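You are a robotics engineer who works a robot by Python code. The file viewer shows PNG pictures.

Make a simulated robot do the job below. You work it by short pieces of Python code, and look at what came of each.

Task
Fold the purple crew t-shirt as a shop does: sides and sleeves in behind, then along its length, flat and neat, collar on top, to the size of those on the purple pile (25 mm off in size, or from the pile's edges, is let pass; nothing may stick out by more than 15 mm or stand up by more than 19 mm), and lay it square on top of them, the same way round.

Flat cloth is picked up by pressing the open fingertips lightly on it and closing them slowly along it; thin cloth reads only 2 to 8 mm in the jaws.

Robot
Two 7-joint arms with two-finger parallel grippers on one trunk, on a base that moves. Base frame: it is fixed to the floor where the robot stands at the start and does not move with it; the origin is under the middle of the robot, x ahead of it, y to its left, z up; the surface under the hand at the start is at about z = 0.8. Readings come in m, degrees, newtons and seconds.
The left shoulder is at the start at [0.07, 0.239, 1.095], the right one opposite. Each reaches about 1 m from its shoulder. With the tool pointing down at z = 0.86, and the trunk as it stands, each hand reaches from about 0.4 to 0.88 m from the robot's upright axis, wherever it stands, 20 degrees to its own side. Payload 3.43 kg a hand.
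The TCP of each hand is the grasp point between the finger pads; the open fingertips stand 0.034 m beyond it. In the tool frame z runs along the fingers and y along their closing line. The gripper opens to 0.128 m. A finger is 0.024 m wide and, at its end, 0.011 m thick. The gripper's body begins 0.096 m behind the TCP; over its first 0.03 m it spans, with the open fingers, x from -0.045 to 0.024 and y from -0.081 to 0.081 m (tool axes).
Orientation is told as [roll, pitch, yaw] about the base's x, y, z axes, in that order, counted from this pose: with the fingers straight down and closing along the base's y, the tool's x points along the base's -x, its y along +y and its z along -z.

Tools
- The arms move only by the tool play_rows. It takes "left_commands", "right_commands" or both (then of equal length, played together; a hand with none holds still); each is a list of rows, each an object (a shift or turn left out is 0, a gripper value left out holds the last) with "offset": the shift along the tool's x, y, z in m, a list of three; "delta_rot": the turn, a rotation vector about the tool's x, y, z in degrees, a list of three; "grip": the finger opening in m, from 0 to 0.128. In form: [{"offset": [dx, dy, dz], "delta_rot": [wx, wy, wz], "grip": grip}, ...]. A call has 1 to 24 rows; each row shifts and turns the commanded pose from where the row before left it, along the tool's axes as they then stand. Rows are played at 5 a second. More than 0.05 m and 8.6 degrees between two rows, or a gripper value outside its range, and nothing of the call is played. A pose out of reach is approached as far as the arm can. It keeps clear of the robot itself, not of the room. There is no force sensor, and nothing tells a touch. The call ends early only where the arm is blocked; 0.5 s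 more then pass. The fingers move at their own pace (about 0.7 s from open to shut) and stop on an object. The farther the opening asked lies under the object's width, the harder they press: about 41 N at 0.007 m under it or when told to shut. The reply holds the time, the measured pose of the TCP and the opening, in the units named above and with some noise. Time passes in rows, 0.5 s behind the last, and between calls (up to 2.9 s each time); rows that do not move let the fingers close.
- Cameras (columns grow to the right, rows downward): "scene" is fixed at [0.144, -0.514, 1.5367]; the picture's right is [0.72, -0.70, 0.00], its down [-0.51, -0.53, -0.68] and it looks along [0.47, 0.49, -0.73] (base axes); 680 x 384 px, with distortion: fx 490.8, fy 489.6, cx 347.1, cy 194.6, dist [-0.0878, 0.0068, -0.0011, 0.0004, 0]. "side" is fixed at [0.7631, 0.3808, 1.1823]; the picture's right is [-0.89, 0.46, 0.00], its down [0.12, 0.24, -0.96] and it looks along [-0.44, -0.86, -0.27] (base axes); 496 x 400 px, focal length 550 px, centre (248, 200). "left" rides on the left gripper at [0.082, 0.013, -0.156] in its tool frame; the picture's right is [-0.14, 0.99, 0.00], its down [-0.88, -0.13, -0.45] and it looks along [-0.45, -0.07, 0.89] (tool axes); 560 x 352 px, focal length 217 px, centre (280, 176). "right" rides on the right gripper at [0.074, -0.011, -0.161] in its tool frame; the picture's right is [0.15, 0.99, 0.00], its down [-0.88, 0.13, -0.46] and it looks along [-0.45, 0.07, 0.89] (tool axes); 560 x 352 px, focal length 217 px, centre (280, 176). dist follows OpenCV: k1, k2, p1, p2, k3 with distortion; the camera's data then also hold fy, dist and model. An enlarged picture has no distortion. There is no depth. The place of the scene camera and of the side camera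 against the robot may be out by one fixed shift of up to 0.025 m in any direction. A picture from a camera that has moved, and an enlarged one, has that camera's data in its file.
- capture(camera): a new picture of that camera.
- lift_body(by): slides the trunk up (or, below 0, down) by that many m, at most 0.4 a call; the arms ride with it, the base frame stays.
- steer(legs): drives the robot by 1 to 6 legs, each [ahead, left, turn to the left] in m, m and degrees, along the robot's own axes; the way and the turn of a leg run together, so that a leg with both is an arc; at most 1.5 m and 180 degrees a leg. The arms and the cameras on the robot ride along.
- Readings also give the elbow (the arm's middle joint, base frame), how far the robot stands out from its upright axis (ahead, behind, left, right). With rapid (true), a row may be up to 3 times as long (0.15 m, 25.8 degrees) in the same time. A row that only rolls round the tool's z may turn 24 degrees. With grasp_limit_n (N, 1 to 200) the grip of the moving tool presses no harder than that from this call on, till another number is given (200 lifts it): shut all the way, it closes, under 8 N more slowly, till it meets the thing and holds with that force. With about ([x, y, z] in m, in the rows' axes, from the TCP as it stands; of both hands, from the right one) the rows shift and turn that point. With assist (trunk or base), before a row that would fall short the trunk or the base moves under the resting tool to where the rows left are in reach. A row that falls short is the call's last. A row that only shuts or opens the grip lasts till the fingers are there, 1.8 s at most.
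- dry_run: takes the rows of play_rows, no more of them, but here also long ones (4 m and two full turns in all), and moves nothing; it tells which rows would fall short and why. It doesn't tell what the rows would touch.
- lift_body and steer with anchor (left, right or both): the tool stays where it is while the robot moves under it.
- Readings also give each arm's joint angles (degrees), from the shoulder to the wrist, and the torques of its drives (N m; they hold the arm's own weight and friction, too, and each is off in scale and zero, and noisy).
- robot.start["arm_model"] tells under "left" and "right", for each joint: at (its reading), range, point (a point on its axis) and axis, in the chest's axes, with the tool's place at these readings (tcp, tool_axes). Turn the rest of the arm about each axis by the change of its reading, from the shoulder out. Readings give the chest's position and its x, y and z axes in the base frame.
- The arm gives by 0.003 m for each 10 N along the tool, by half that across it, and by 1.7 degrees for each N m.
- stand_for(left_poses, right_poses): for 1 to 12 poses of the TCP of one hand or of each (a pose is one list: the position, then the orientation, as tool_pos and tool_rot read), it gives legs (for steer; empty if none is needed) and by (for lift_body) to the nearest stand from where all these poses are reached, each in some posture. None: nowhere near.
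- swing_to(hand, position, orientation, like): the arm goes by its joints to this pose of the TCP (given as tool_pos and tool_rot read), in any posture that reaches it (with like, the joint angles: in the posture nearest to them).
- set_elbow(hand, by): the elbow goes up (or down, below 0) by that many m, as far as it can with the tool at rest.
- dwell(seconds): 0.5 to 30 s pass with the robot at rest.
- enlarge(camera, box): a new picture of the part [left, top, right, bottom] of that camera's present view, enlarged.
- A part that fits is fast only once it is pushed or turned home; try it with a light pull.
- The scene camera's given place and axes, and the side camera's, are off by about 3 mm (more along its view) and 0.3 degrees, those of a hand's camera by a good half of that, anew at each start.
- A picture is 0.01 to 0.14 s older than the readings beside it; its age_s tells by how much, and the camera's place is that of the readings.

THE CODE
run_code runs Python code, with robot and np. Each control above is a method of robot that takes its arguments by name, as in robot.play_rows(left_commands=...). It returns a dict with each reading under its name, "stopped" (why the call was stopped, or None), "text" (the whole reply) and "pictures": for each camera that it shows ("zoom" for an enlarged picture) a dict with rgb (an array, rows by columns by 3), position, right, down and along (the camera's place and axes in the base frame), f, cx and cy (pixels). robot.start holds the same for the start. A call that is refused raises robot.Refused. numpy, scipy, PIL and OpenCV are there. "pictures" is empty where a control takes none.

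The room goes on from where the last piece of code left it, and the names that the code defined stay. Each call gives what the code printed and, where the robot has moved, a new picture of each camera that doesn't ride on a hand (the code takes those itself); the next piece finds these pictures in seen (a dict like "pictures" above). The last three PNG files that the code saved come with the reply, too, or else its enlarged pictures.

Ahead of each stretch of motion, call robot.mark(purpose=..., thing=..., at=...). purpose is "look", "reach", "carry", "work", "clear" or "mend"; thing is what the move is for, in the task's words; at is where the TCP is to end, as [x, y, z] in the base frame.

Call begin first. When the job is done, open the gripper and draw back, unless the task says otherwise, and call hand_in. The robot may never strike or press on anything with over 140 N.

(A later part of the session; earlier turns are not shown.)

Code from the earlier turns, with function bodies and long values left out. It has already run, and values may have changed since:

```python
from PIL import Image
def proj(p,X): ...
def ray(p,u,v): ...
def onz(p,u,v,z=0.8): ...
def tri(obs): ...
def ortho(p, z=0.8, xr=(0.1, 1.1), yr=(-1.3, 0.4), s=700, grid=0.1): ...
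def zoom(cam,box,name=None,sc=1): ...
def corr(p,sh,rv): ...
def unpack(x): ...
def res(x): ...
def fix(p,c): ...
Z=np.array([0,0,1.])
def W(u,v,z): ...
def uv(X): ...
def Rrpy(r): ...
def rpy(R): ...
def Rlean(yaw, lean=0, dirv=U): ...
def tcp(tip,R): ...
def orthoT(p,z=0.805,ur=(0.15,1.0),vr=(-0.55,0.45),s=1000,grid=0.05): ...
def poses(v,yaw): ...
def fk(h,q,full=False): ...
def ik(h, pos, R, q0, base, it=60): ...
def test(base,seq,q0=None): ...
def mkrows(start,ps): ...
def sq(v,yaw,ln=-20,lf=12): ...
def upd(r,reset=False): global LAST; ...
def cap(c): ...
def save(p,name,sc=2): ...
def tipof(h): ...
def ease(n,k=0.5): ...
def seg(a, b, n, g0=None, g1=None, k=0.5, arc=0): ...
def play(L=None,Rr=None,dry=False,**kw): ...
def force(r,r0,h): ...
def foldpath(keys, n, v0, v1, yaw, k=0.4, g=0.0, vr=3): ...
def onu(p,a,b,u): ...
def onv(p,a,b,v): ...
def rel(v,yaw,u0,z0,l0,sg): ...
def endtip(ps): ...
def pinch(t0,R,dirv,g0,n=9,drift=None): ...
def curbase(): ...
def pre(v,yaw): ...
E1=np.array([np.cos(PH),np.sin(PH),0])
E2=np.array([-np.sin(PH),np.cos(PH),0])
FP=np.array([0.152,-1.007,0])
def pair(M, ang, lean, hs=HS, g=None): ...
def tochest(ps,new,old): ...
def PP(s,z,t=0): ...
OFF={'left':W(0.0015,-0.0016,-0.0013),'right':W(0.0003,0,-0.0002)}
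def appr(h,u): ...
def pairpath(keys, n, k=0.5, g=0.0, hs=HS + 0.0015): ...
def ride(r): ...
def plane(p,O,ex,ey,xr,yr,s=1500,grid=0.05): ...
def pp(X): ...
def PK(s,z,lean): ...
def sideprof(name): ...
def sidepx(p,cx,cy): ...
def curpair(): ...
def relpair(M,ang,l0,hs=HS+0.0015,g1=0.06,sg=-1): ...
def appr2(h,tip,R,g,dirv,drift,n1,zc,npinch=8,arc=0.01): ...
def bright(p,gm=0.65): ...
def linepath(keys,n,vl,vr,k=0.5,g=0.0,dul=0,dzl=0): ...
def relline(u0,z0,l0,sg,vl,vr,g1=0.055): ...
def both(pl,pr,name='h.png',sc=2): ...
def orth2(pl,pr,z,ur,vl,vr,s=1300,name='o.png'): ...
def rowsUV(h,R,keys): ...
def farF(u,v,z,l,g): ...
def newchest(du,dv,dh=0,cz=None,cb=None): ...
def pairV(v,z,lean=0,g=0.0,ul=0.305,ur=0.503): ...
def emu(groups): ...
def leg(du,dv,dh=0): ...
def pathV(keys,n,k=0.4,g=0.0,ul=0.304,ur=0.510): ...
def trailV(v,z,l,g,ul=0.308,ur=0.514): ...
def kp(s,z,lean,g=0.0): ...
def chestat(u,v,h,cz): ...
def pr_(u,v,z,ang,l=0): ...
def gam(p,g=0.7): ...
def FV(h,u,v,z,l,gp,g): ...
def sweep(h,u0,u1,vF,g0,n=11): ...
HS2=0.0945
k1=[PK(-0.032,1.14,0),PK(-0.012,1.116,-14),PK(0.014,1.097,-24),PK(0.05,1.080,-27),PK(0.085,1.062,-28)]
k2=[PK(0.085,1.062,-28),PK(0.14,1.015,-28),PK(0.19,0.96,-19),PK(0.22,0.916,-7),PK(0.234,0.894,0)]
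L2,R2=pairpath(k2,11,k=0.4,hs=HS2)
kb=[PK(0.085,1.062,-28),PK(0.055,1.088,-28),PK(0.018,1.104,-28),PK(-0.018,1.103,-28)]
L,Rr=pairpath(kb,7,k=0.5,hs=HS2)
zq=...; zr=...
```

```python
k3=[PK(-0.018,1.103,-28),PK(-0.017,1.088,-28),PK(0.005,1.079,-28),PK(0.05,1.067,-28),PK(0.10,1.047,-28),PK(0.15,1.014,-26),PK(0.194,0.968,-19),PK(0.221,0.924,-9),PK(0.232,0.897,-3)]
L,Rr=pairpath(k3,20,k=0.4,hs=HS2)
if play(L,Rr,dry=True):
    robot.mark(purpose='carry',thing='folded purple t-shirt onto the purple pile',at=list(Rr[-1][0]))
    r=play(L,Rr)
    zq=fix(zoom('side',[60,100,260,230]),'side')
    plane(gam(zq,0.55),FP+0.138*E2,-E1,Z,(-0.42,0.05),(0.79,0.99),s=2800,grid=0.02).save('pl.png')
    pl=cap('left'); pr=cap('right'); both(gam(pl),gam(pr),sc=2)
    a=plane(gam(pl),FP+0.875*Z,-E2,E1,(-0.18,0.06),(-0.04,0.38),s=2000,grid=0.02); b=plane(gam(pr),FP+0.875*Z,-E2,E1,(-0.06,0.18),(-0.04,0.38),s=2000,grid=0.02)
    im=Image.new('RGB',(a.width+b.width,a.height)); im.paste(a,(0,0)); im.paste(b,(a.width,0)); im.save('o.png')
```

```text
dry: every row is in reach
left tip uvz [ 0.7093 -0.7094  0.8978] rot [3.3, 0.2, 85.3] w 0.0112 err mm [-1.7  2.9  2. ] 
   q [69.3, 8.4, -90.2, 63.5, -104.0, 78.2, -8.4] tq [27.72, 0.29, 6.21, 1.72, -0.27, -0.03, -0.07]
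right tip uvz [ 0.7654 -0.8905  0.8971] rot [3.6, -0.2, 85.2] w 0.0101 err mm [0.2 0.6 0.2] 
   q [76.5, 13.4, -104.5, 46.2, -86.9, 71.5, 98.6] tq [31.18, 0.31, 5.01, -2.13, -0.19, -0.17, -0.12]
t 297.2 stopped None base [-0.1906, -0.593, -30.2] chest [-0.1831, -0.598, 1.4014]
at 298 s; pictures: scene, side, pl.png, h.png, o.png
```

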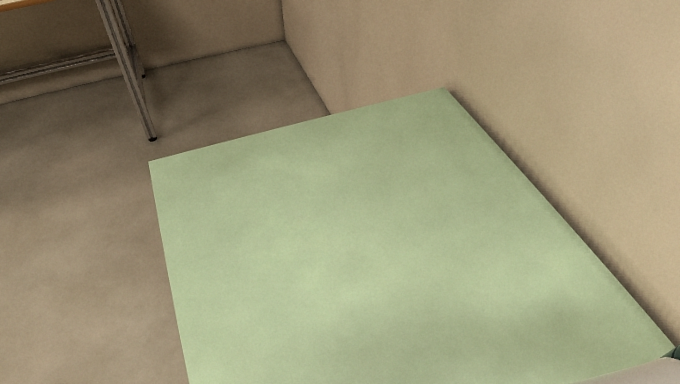

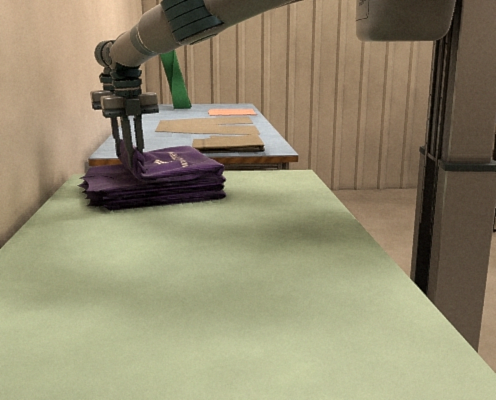

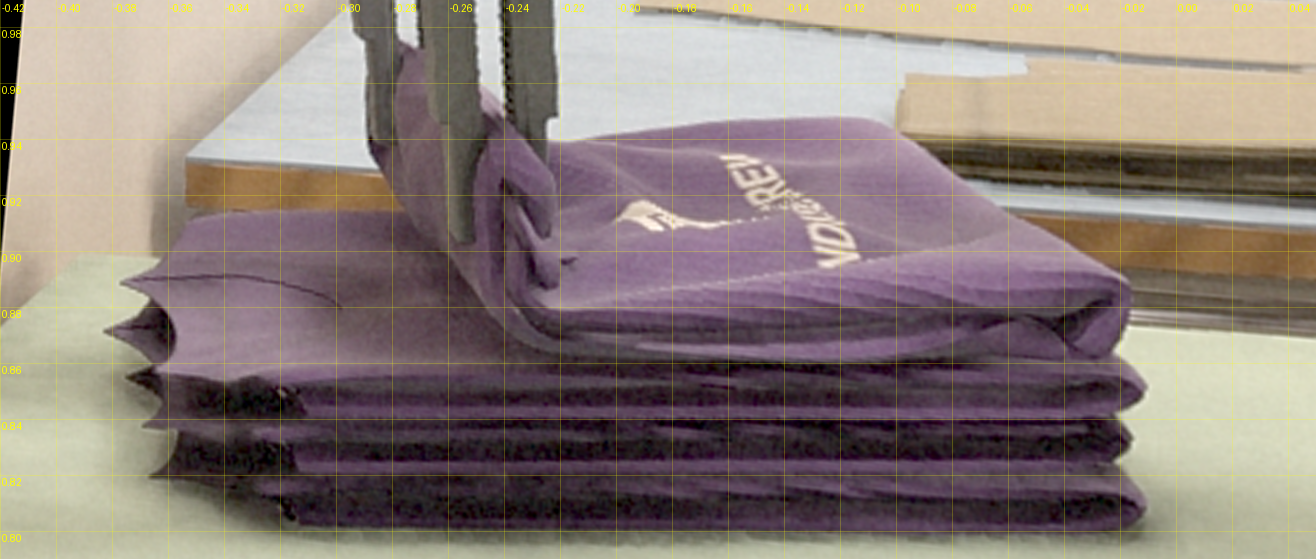

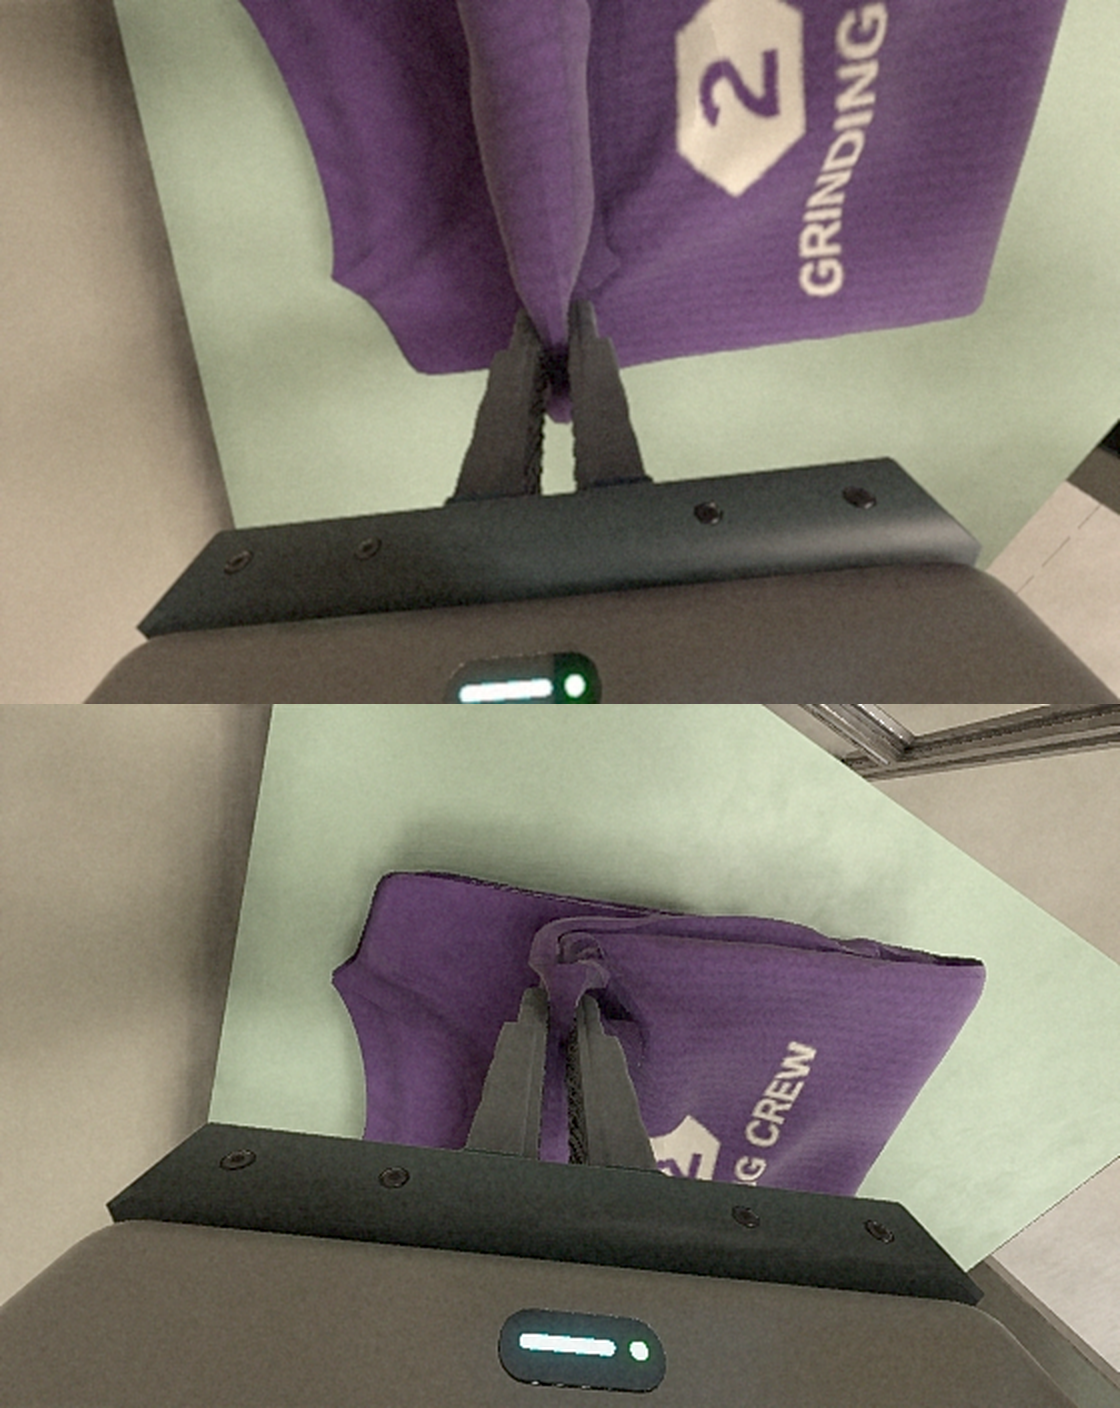

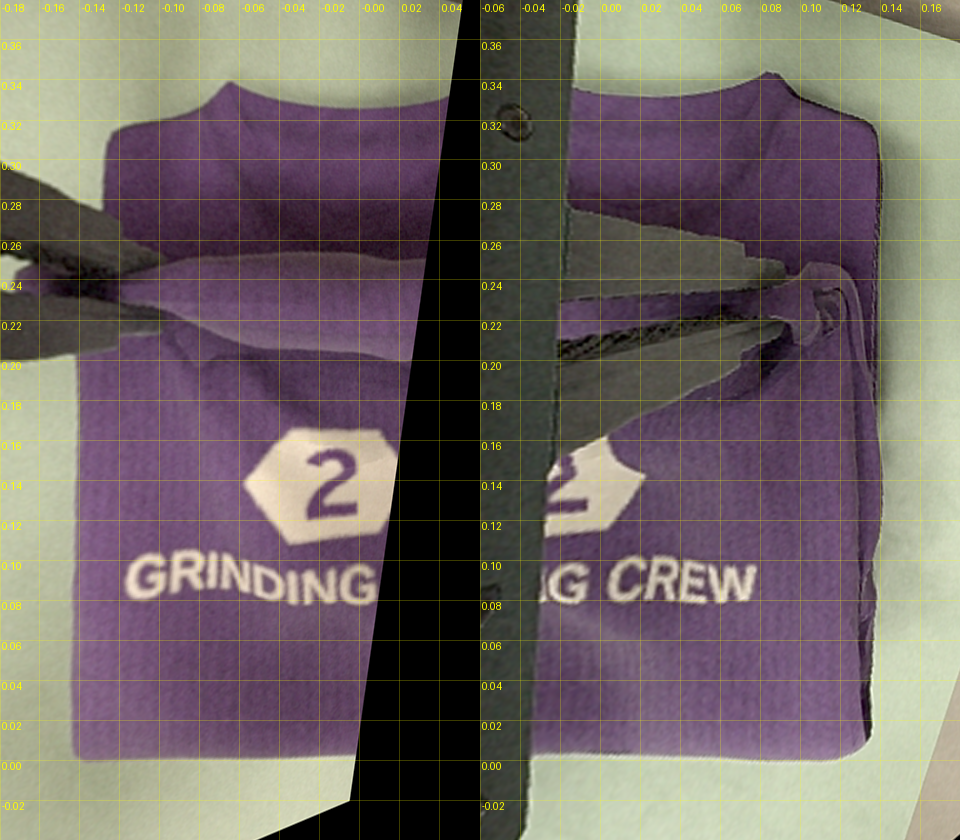

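```python
def nearF(s,z,l,g,hs=HS2):
    a=np.radians(l); k=PK(s+g/2*np.cos(a),z+g/2*np.sin(a),l); A,B=pair(np.array(k[:3]),k[3],k[4],hs,g)
    return (A[0]+OFF['left'],A[1],g),(B[0]+OFF['right'],B[1],g)
ks=[(0.223,0.897,2,0.025),(0.219,0.897,8,0.045),(0.221,0.895,14,0.06),(0.237,0.892,18,0.066),(0.256,0.890,21,0.066),(0.276,0.889,23,0.066),(0.296,0.889,24,0.066),(0.314,0.890,25,0.066),(0.328,0.897,25,0.066),(0.326,0.922,24,0.066),(0.305,0.955,20,0.066),(0.275,0.975,14,0.066)]
ps=[nearF(*k) for k in ks]; L=[x[0] for x in ps]; Rr=[x[1] for x in ps]
def look(z=0.88):
    global zq,pl,pr
    zq=fix(zoom('side',[60,110,250,225]),'side')
    plane(gam(zq,0.55),FP+0.138*E2,-E1,Z,(-0.42,0.05),(0.79,0.99),s=2800,grid=0.02).save('pl.png')
    pl=cap('left'); pr=cap('right'); both(gam(pl),gam(pr),sc=2)
    a=plane(gam(pl),FP+z*Z,-E2,E1,(-0.18,0.14),(-0.04,0.40),s=2000,grid=0.02); b=plane(gam(pr),FP+z*Z,-E2,E1,(-0.14,0.18),(-0.04,0.40),s=2000,grid=0.02)
    im=Image.new('RGB',(a.width+b.width,a.height)); im.paste(a,(0,0)); im.paste(b,(a.width,0)); im.save('o.png')
if play(L,Rr,dry=True):
    robot.mark(purpose='work',thing='folded purple t-shirt, lay the collar end flat on the pile',at=list(Rr[-1][0]))
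    r=play(L,Rr); look()
```

```text
dry: every row is in reach
left tip uvz [ 0.7814 -0.6868  0.9839] rot [-14.1, 0.2, 85.2] w 0.0662 err mm [-1.4  3.   2.2] 
   q [77.8, 10.9, -93.7, 71.9, -114.2, 80.0, -0.1] tq [27.33, -0.37, 8.19, 1.06, -0.36, 0.0, 0.02]
right tip uvz [ 0.837  -0.8687  0.9828] rot [-14.2, -0.1, 85.1] w 0.0662 err mm [-0.3 -0.   0. ] 
   q [82.7, 18.8, -102.4, 58.4, -92.7, 59.9, 106.8] tq [31.4, -0.58, 6.77, -1.41, -0.14, -0.23, -0.04]
t 300.5 stopped None base [-0.1906, -0.593, -30.2] chest [-0.1829, -0.5981, 1.4017]
at 301 s; pictures: scene, side, pl.png, h.png, o.png
```

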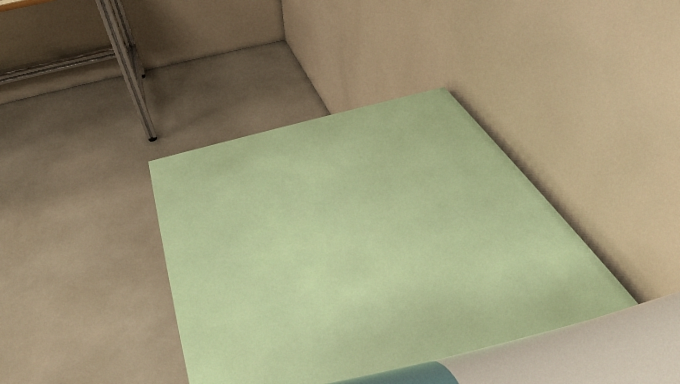

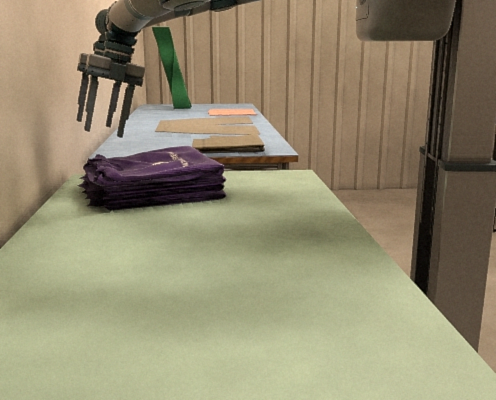

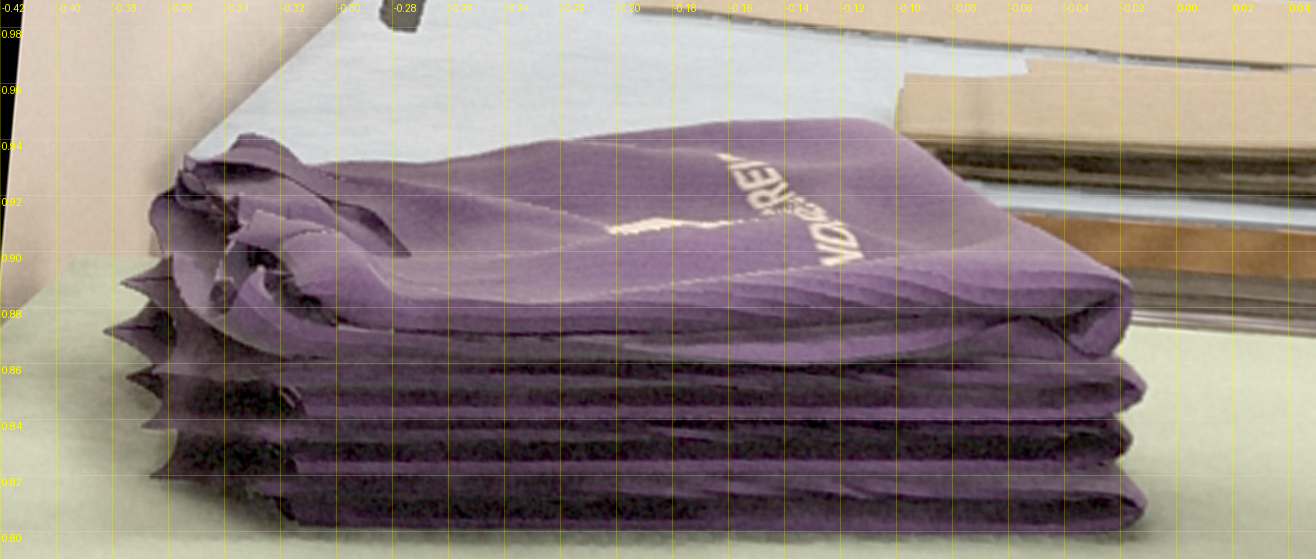

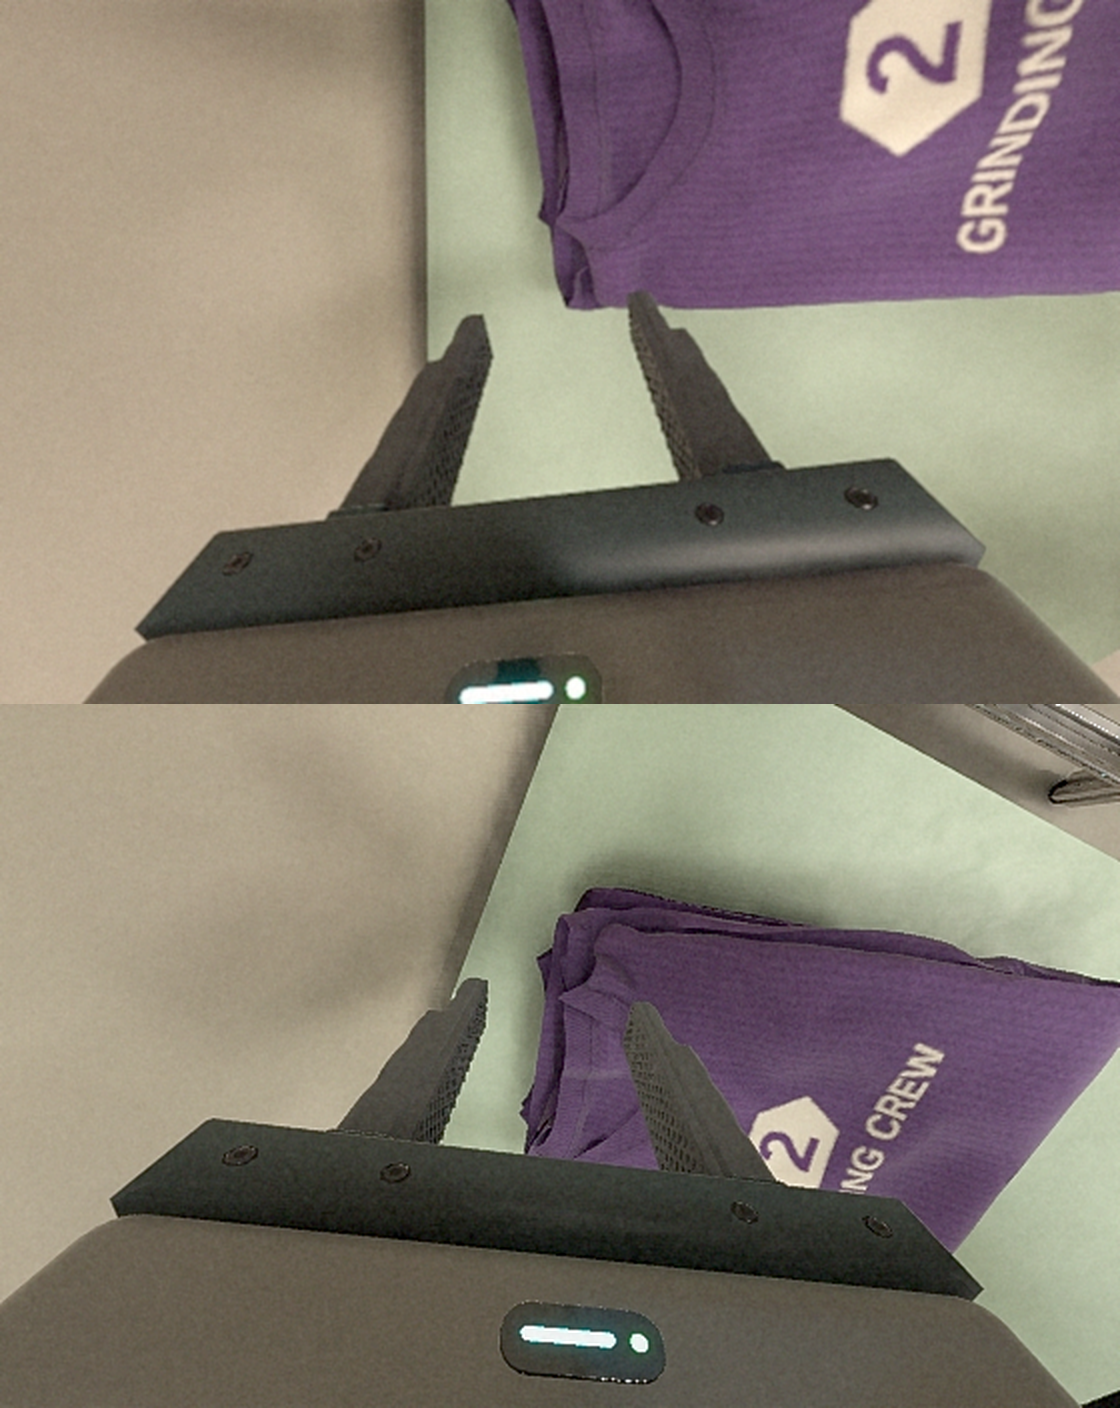

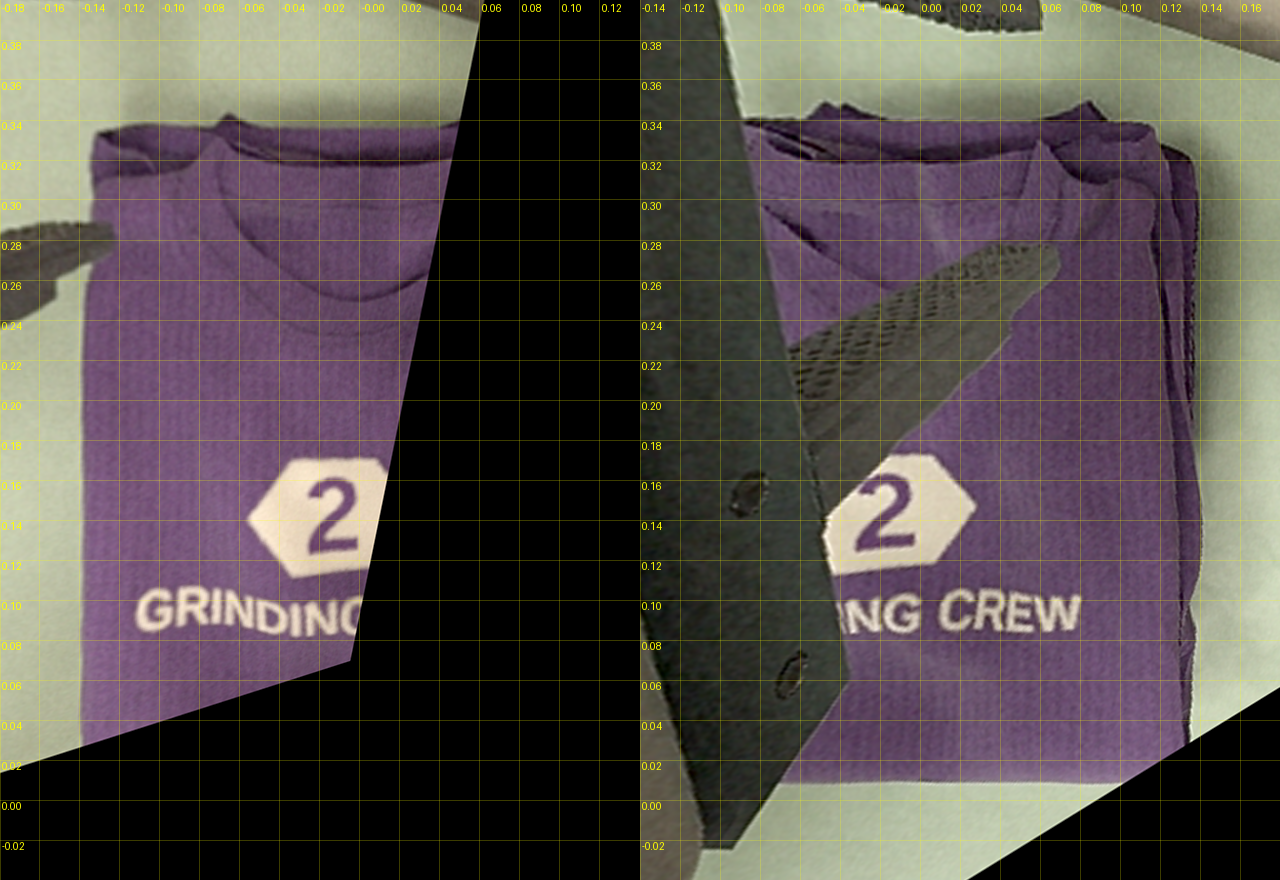

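```python
zl=fix(zoom('left',[230,0,560,200]),'left'); save(gam(zl),'zl.png',2.4)
zr=fix(zoom('right',[240,70,560,290]),'right'); save(gam(zr),'zr.png',2.4)
zq=fix(zoom('side',[70,135,155,200]),'side'); save(gam(zq,0.5),'zq.png',2.4)
print(zl['rgb'].shape,zr['rgb'].shape,zq['rgb'].shape)
```

```text
(352, 560, 3) (352, 560, 3) (400, 496, 3)
at 301 s; pictures: zl.png, zr.png, zq.png
```

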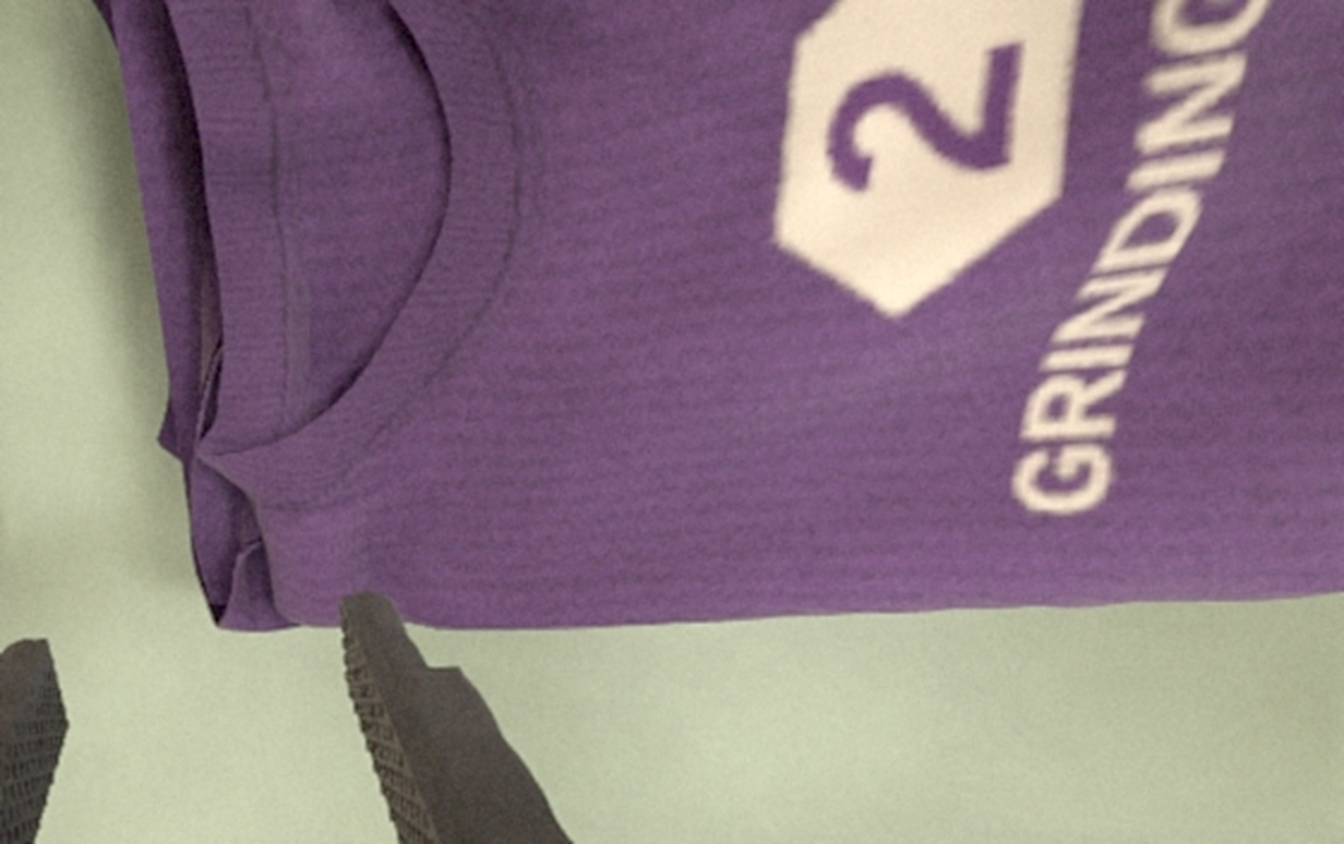

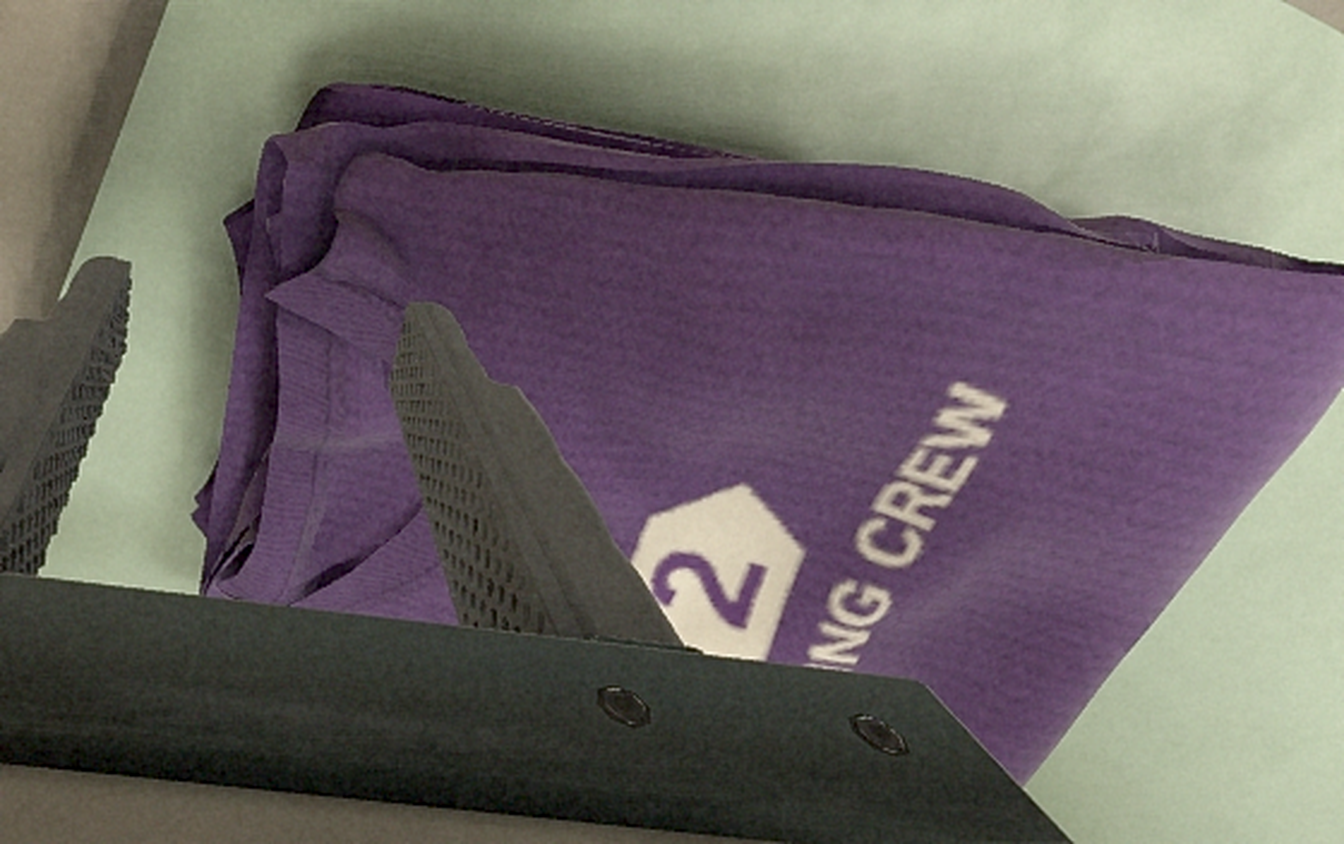

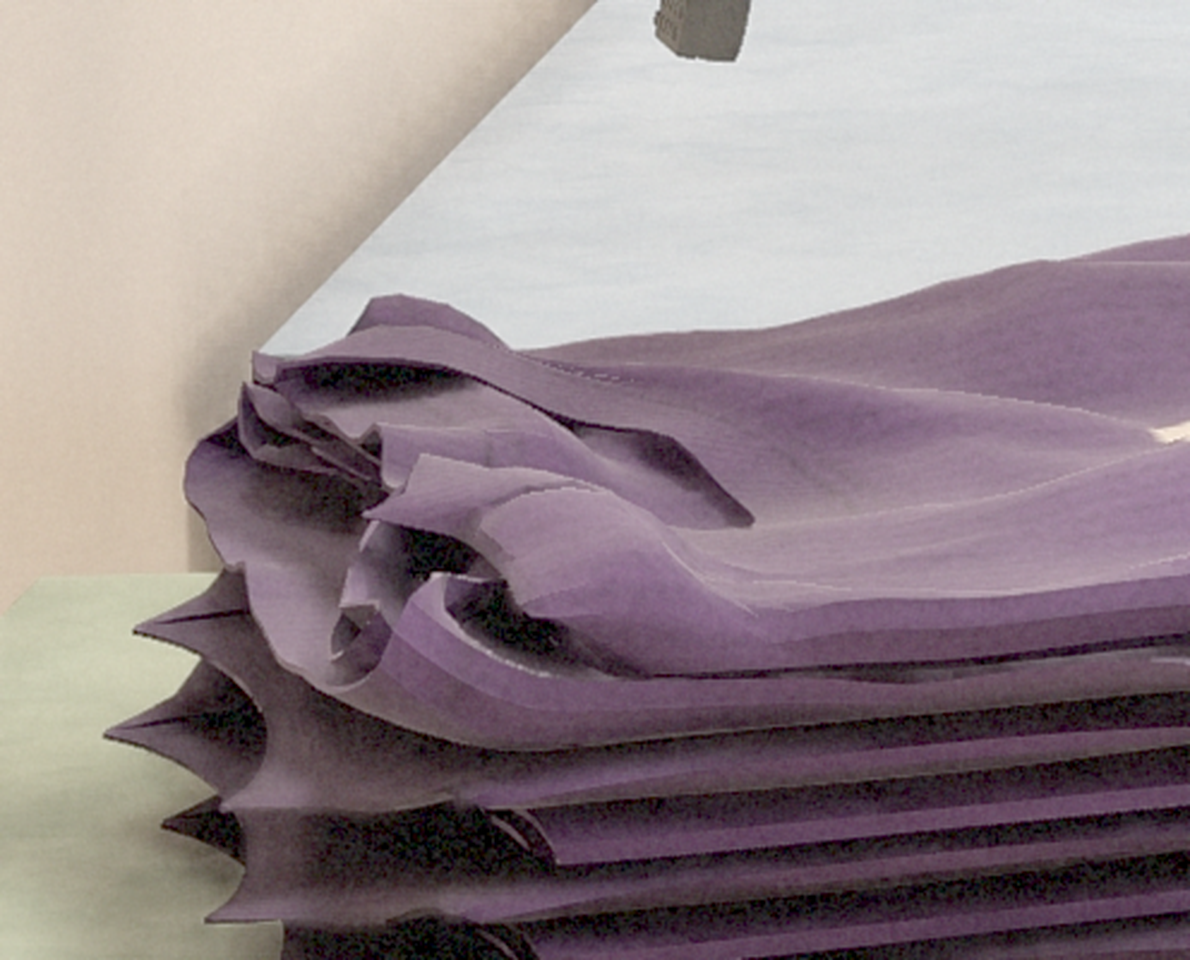

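```python
def T3(nm,obs):
    X,e=tri([(p_,a/2.4,b/2.4) for p_,a,b in obs]); print(nm,np.round(pp(X),4),[x.tolist() for x in e]); return X
T3('hex right-top',[(zl,797,40),(zr,650,520)])
T3('2 base right-top',[(zl,992,46),(zr,750,563)])
T3('2 base right-bot',[(zl,1022,43),(zr,766,570)])
T3('2 base left-bot',[(zl,1006,168),(zr,745,628)])
T3('left peak',[(zl,200,452),(zq,362,517)])
T3('left peak b',[(zl,200,452),(zq,420,456)])
T3('right peak',[(zr,266,296),(zq,254,354)])
T3('right sh',[(zr,378,153),(zq,395,296)])
T3('left hem corner',[(zl,220,626),(zq,438,575)])
T3('front neck',[(zl,450,150),(zq,752,522)])
T3('pile peak L',[(zl,160,440),(zq,105,734)])
T3('pile peak R',[(zr,224,218),(zq,134,631)])
zq3=fix(zoom('side',[130,135,235,200]),'side'); save(gam(zq3,0.5),'zq.png',2.4)
```

```text
hex right-top [ 0.1727 -0.0076  0.8847] [[-1.8, 0.5], [1.0, 0.3]]
2 base right-top [0.1335 0.001  0.883 ] [[-3.0, 0.8], [1.5, 0.5]]
2 base right-bot [0.1282 0.0016 0.8841] [[-2.6, 0.7], [1.3, 0.5]]
2 base left-bot [0.1276 0.0258 0.8882] [[-2.0, 0.4], [1.0, 0.4]]
left peak [0.3286 0.0686 0.8896] [[-1.8, -0.1], [3.5, 0.7]]
left peak b [0.3215 0.0671 0.9005] [[3.5, 0.0], [-5.9, -1.0]]
right peak [ 0.3292 -0.0646  0.8942] [[-2.4, -0.7], [5.1, 0.6]]
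right sh [ 0.2972 -0.1198  0.8934] [[0.1, 0.0], [-0.1, 0.1]]
left hem corner [0.327  0.1271 0.892 ] [[2.1, 0.0], [-4.1, -0.6]]
front neck [ 2.496e-01 -6.000e-04  8.676e-01] [[-0.1, -0.0], [0.4, 0.1]]
pile peak L [0.3651 0.0688 0.8509] [[-13.9, 0.0], [29.4, 6.5]]
pile peak R [ 0.3587 -0.0745  0.8404] [[1.7, 0.5], [-3.8, -0.5]]
at 301 s; pictures: zq.png
```

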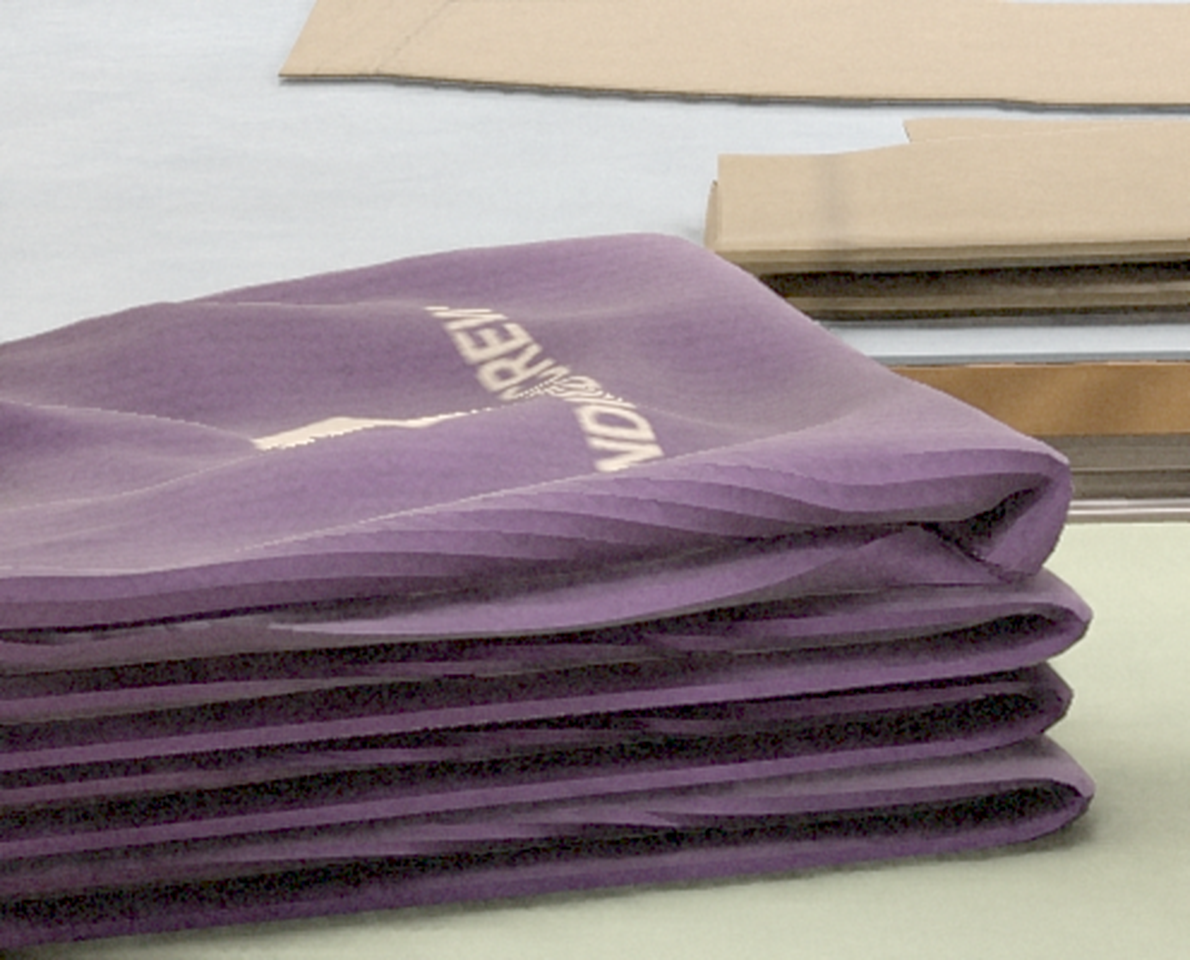

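```python
ks=[(0.255,0.945,17,0.066),(0.235,0.912,20,0.066),(0.226,0.888,22,0.066),(0.229,0.876,23,0.066),(0.240,0.873,23,0.066),(0.253,0.873,23,0.066),(0.266,0.873,23,0.066),(0.278,0.873,23,0.066)]
ps=[nearF(*k,hs=h_) for k,h_ in zip(ks,[0.098,0.102]+[0.105]*10)]; L=[x[0] for x in ps]; Rr=[x[1] for x in ps]
if play(L,Rr,dry=True):
    robot.mark(purpose='work',thing='folded purple t-shirt, smooth the top flat toward the collar',at=list(Rr[-1][0]))
    r=play(L,Rr); look()
```

```text
dry: every row is in reach
left tip uvz [ 0.7786 -0.6764  0.8867] rot [-22.8, -0.2, 85.3] w 0.0663 err mm [-2.2  2.7  2.1] 
   q [70.8, 9.2, -100.7, 70.5, -128.2, 73.0, 8.3] tq [26.75, -1.22, 6.86, 0.08, -0.72, 0.03, 0.0]
right tip uvz [ 0.8406 -0.8784  0.886 ] rot [-22.7, 0.0, 85.0] w 0.0662 err mm [-0.7  0.   0.4] 
   q [74.1, 20.1, -104.5, 57.1, -100.6, 43.4, 109.4] tq [29.87, 0.62, 5.9, -0.84, -0.35, -0.76, 0.0]
t 302.6 stopped None base [-0.1906, -0.593, -30.2] chest [-0.1834, -0.5977, 1.4014]
at 303 s; pictures: scene, side, pl.png, h.png, o.png
```

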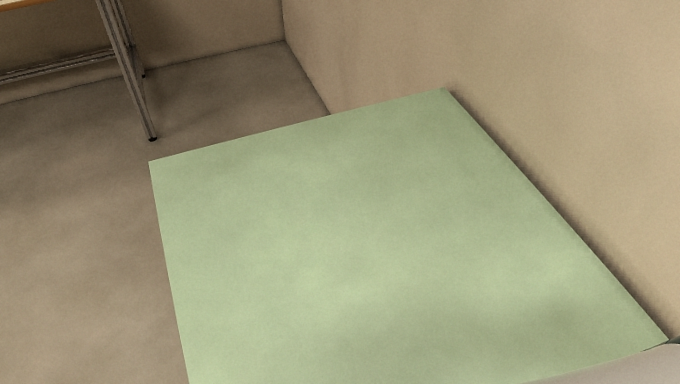

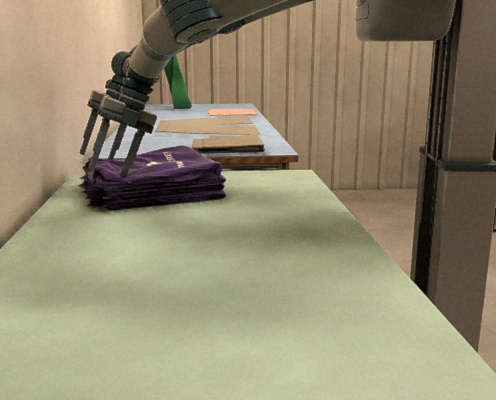

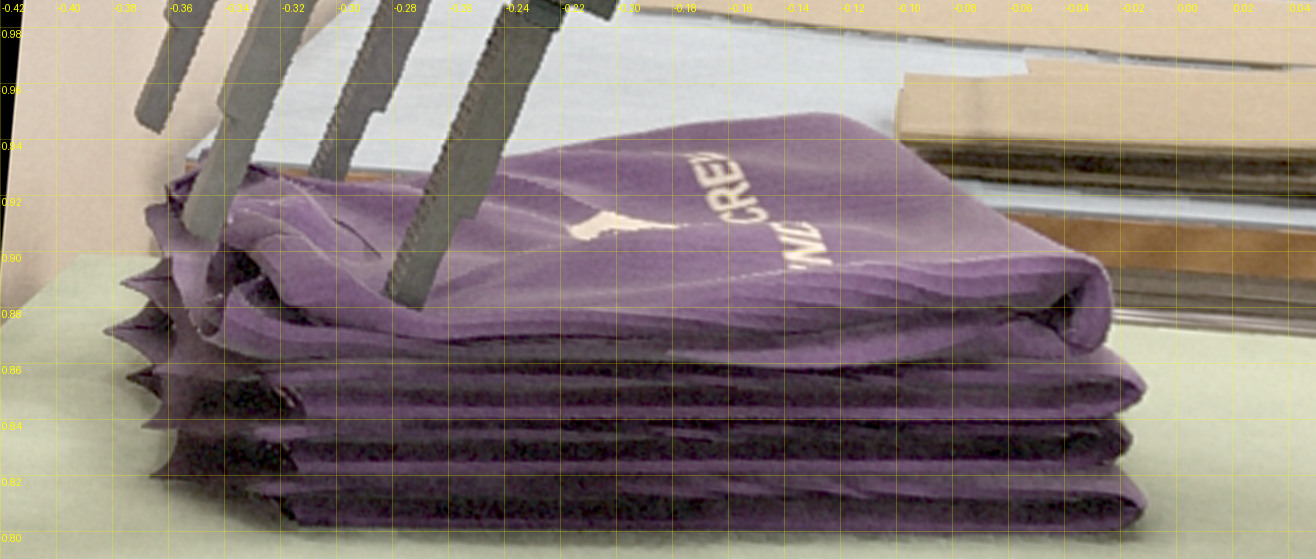

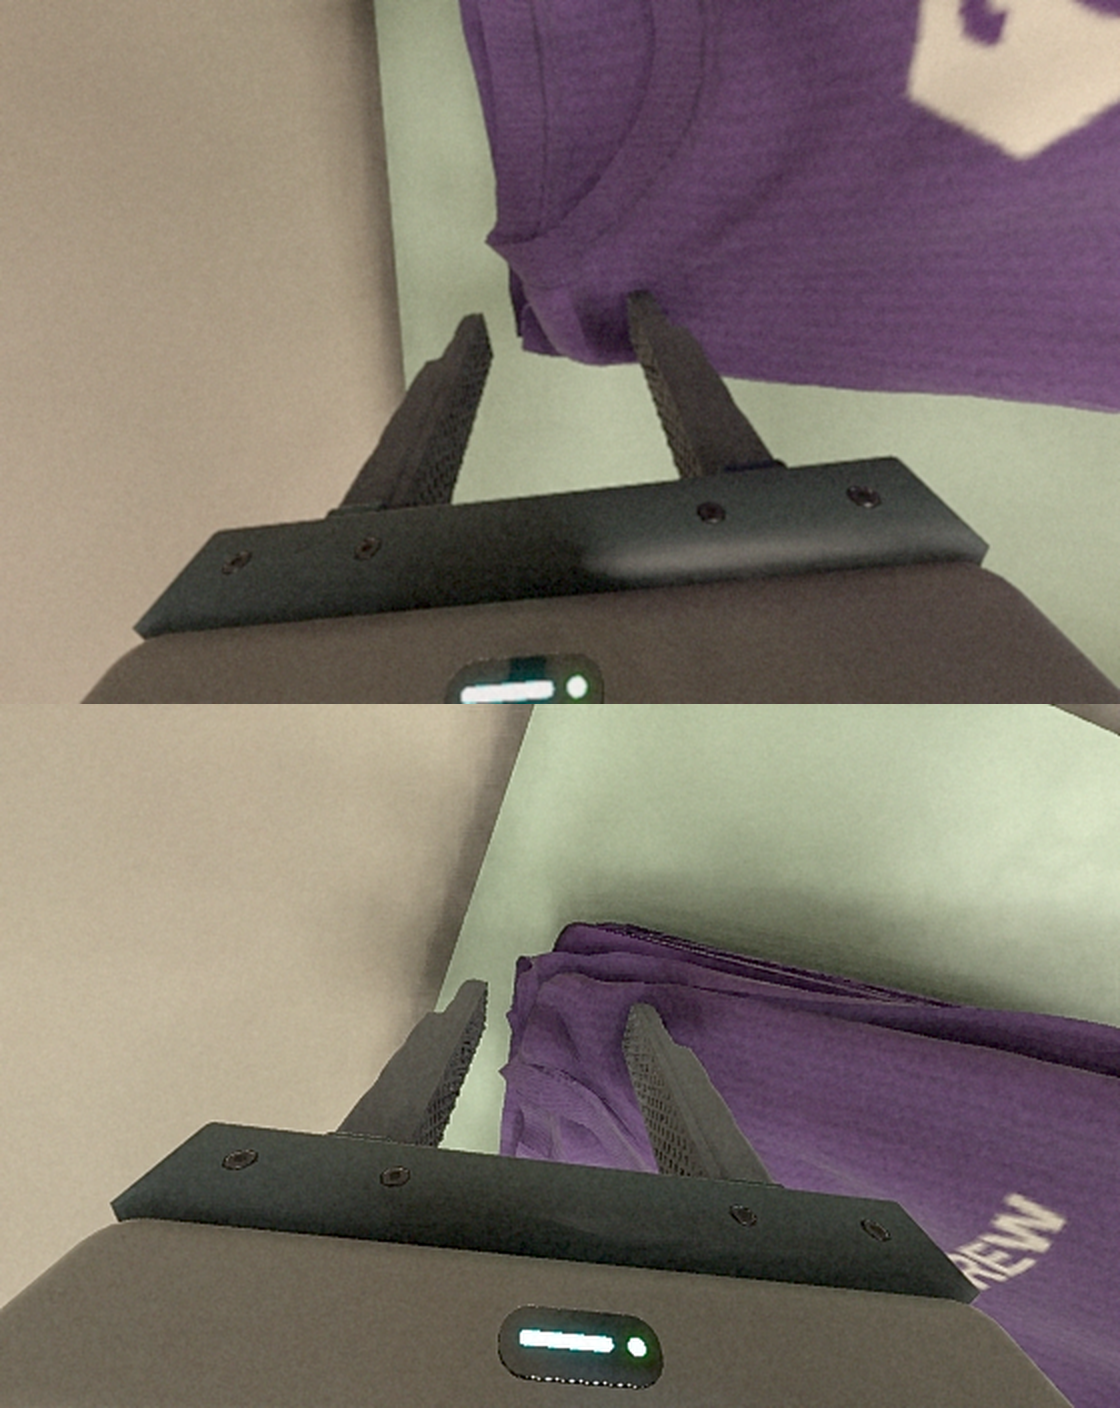

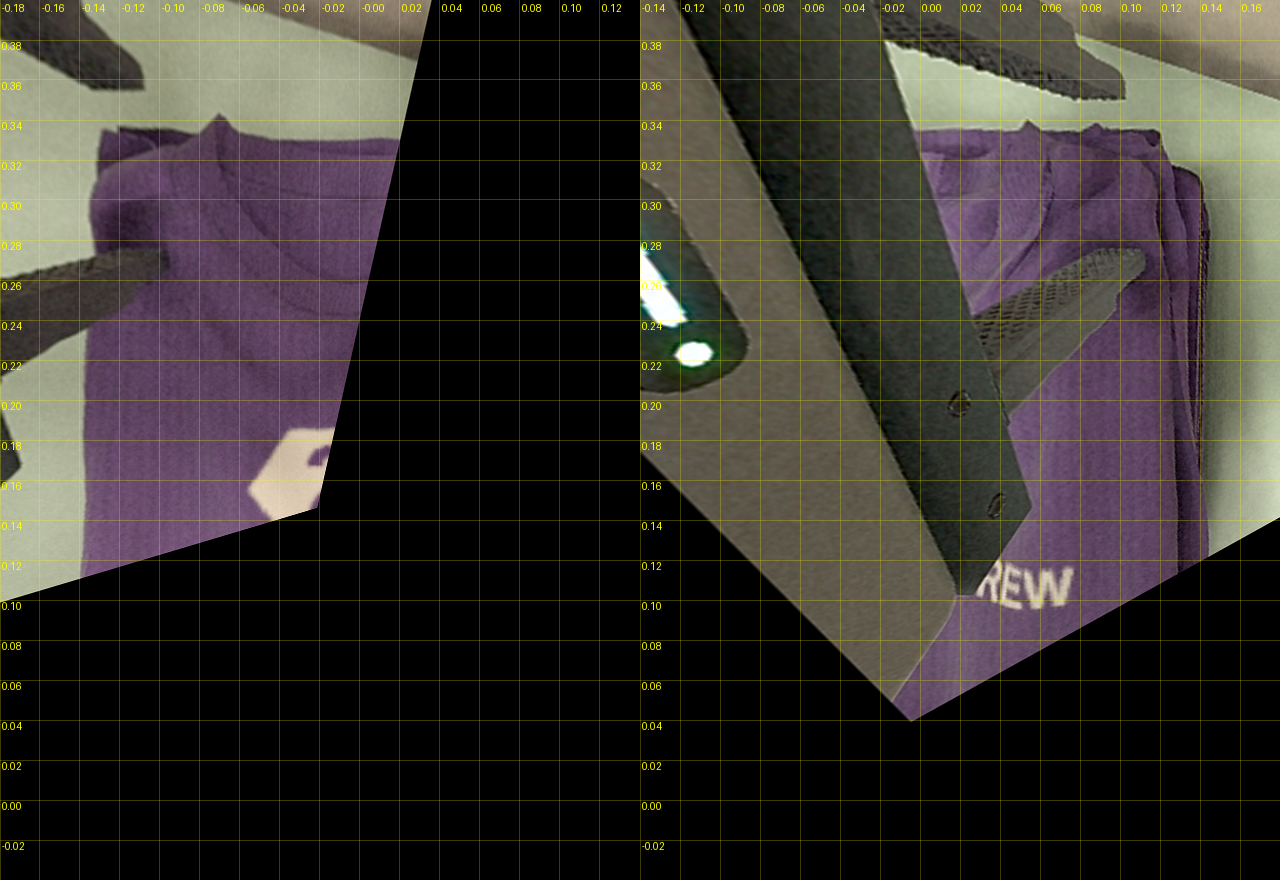

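```python
def nf(s,z,l,gp,g,hs,tl=0,tr=0):
    a=np.radians(l); k=PK(s+gp/2*np.cos(a),z+gp/2*np.sin(a),l); A,B=pair(np.array(k[:3]),k[3],k[4],hs,g)
    return (A[0]+OFF['left']+tl*E2,A[1],g),(B[0]+OFF['right']+tr*E2,B[1],g)
ks=[(0.275,0.89,19,0.06,0.055,0.107),(0.272,0.902,12,0.035,0.032,0.11),(0.270,0.90,5,0.014,0.014,0.111),(0.270,0.885,1,0.014,0.014,0.111),(0.270,0.871,0,0.014,0.014,0.111),(0.270,0.864,0,0.014,0.014,0.111)]
ps=[nf(*k) for k in ks]; L=[x[0] for x in ps]; Rr=[x[1] for x in ps]
k2=[(0.270,0.864,l,g,g,0.111) for l,g in[(2,0.03),(0,0.05),(-2,0.07),(-3,0.08)]]
p2=[nf(*k) for k in k2]
if play(L+[x[0] for x in p2],Rr+[x[1] for x in p2],dry=True):
    robot.mark(purpose='work',thing='folded purple t-shirt, smooth the shoulders flat',at=list(p2[-1][1][0]))
    r=play(L,Rr); look()
```

```text
dry: right hand would fall short: row 5, 8, 9, 10 (row 5: the arm is stretched; short by 0.007 m and 0.0 degrees; no clear posture reaches the last pose from here; it does with the base 0.1 m ahead and 0.0 to the left and the trunk moved by -0.15; with assist the robot looks for a place from which the rows are in reach)
at 303 s; pictures: scene, side
```

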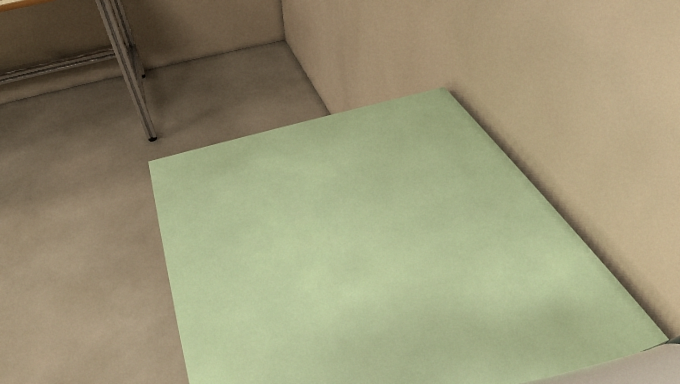

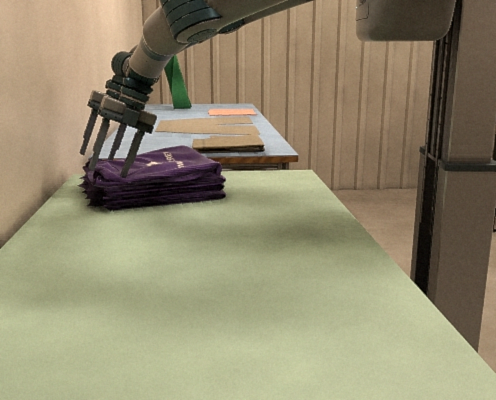

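```python
ok=None
for cz in(1.33,1.28,1.24):
    print(cz); c=curbase()
    g_=emu([((c[0],c[1],c[2],cz),ps+p2+[nf(0.29,0.864,-4,0.07,0.07,0.111),nf(0.03,0.93,0,0.03,0.03,0.111),nf(0.03,0.865,0,0.03,0.03,0.111)])])
    if g_ and ok is None: ok=cz
print(ok)
```

```text
1.33
dry: right hand would fall short: row 9, 10, 11 (row 9: the arm is stretched; short by 0.014 m and 2.0 degrees; another posture of the arm reaches the last pose; with assist the robot looks for a place from which the rows are in reach)
1.28
dry: right hand would fall short: row 9, 10, 11 (row 9: the arm is stretched; short by 0.006 m and 1.0 degrees; another posture of the arm reaches the last pose; with assist the robot looks for a place from which the rows are in reach)
1.24
dry: right hand would fall short: row 10, 11 (row 10: the arm is stretched; short by 0.008 m and 1.0 degrees; another posture of the arm reaches the last pose; with assist the robot looks for a place from which the rows are in reach)
None
at 303 s; pictures: scene, side
```

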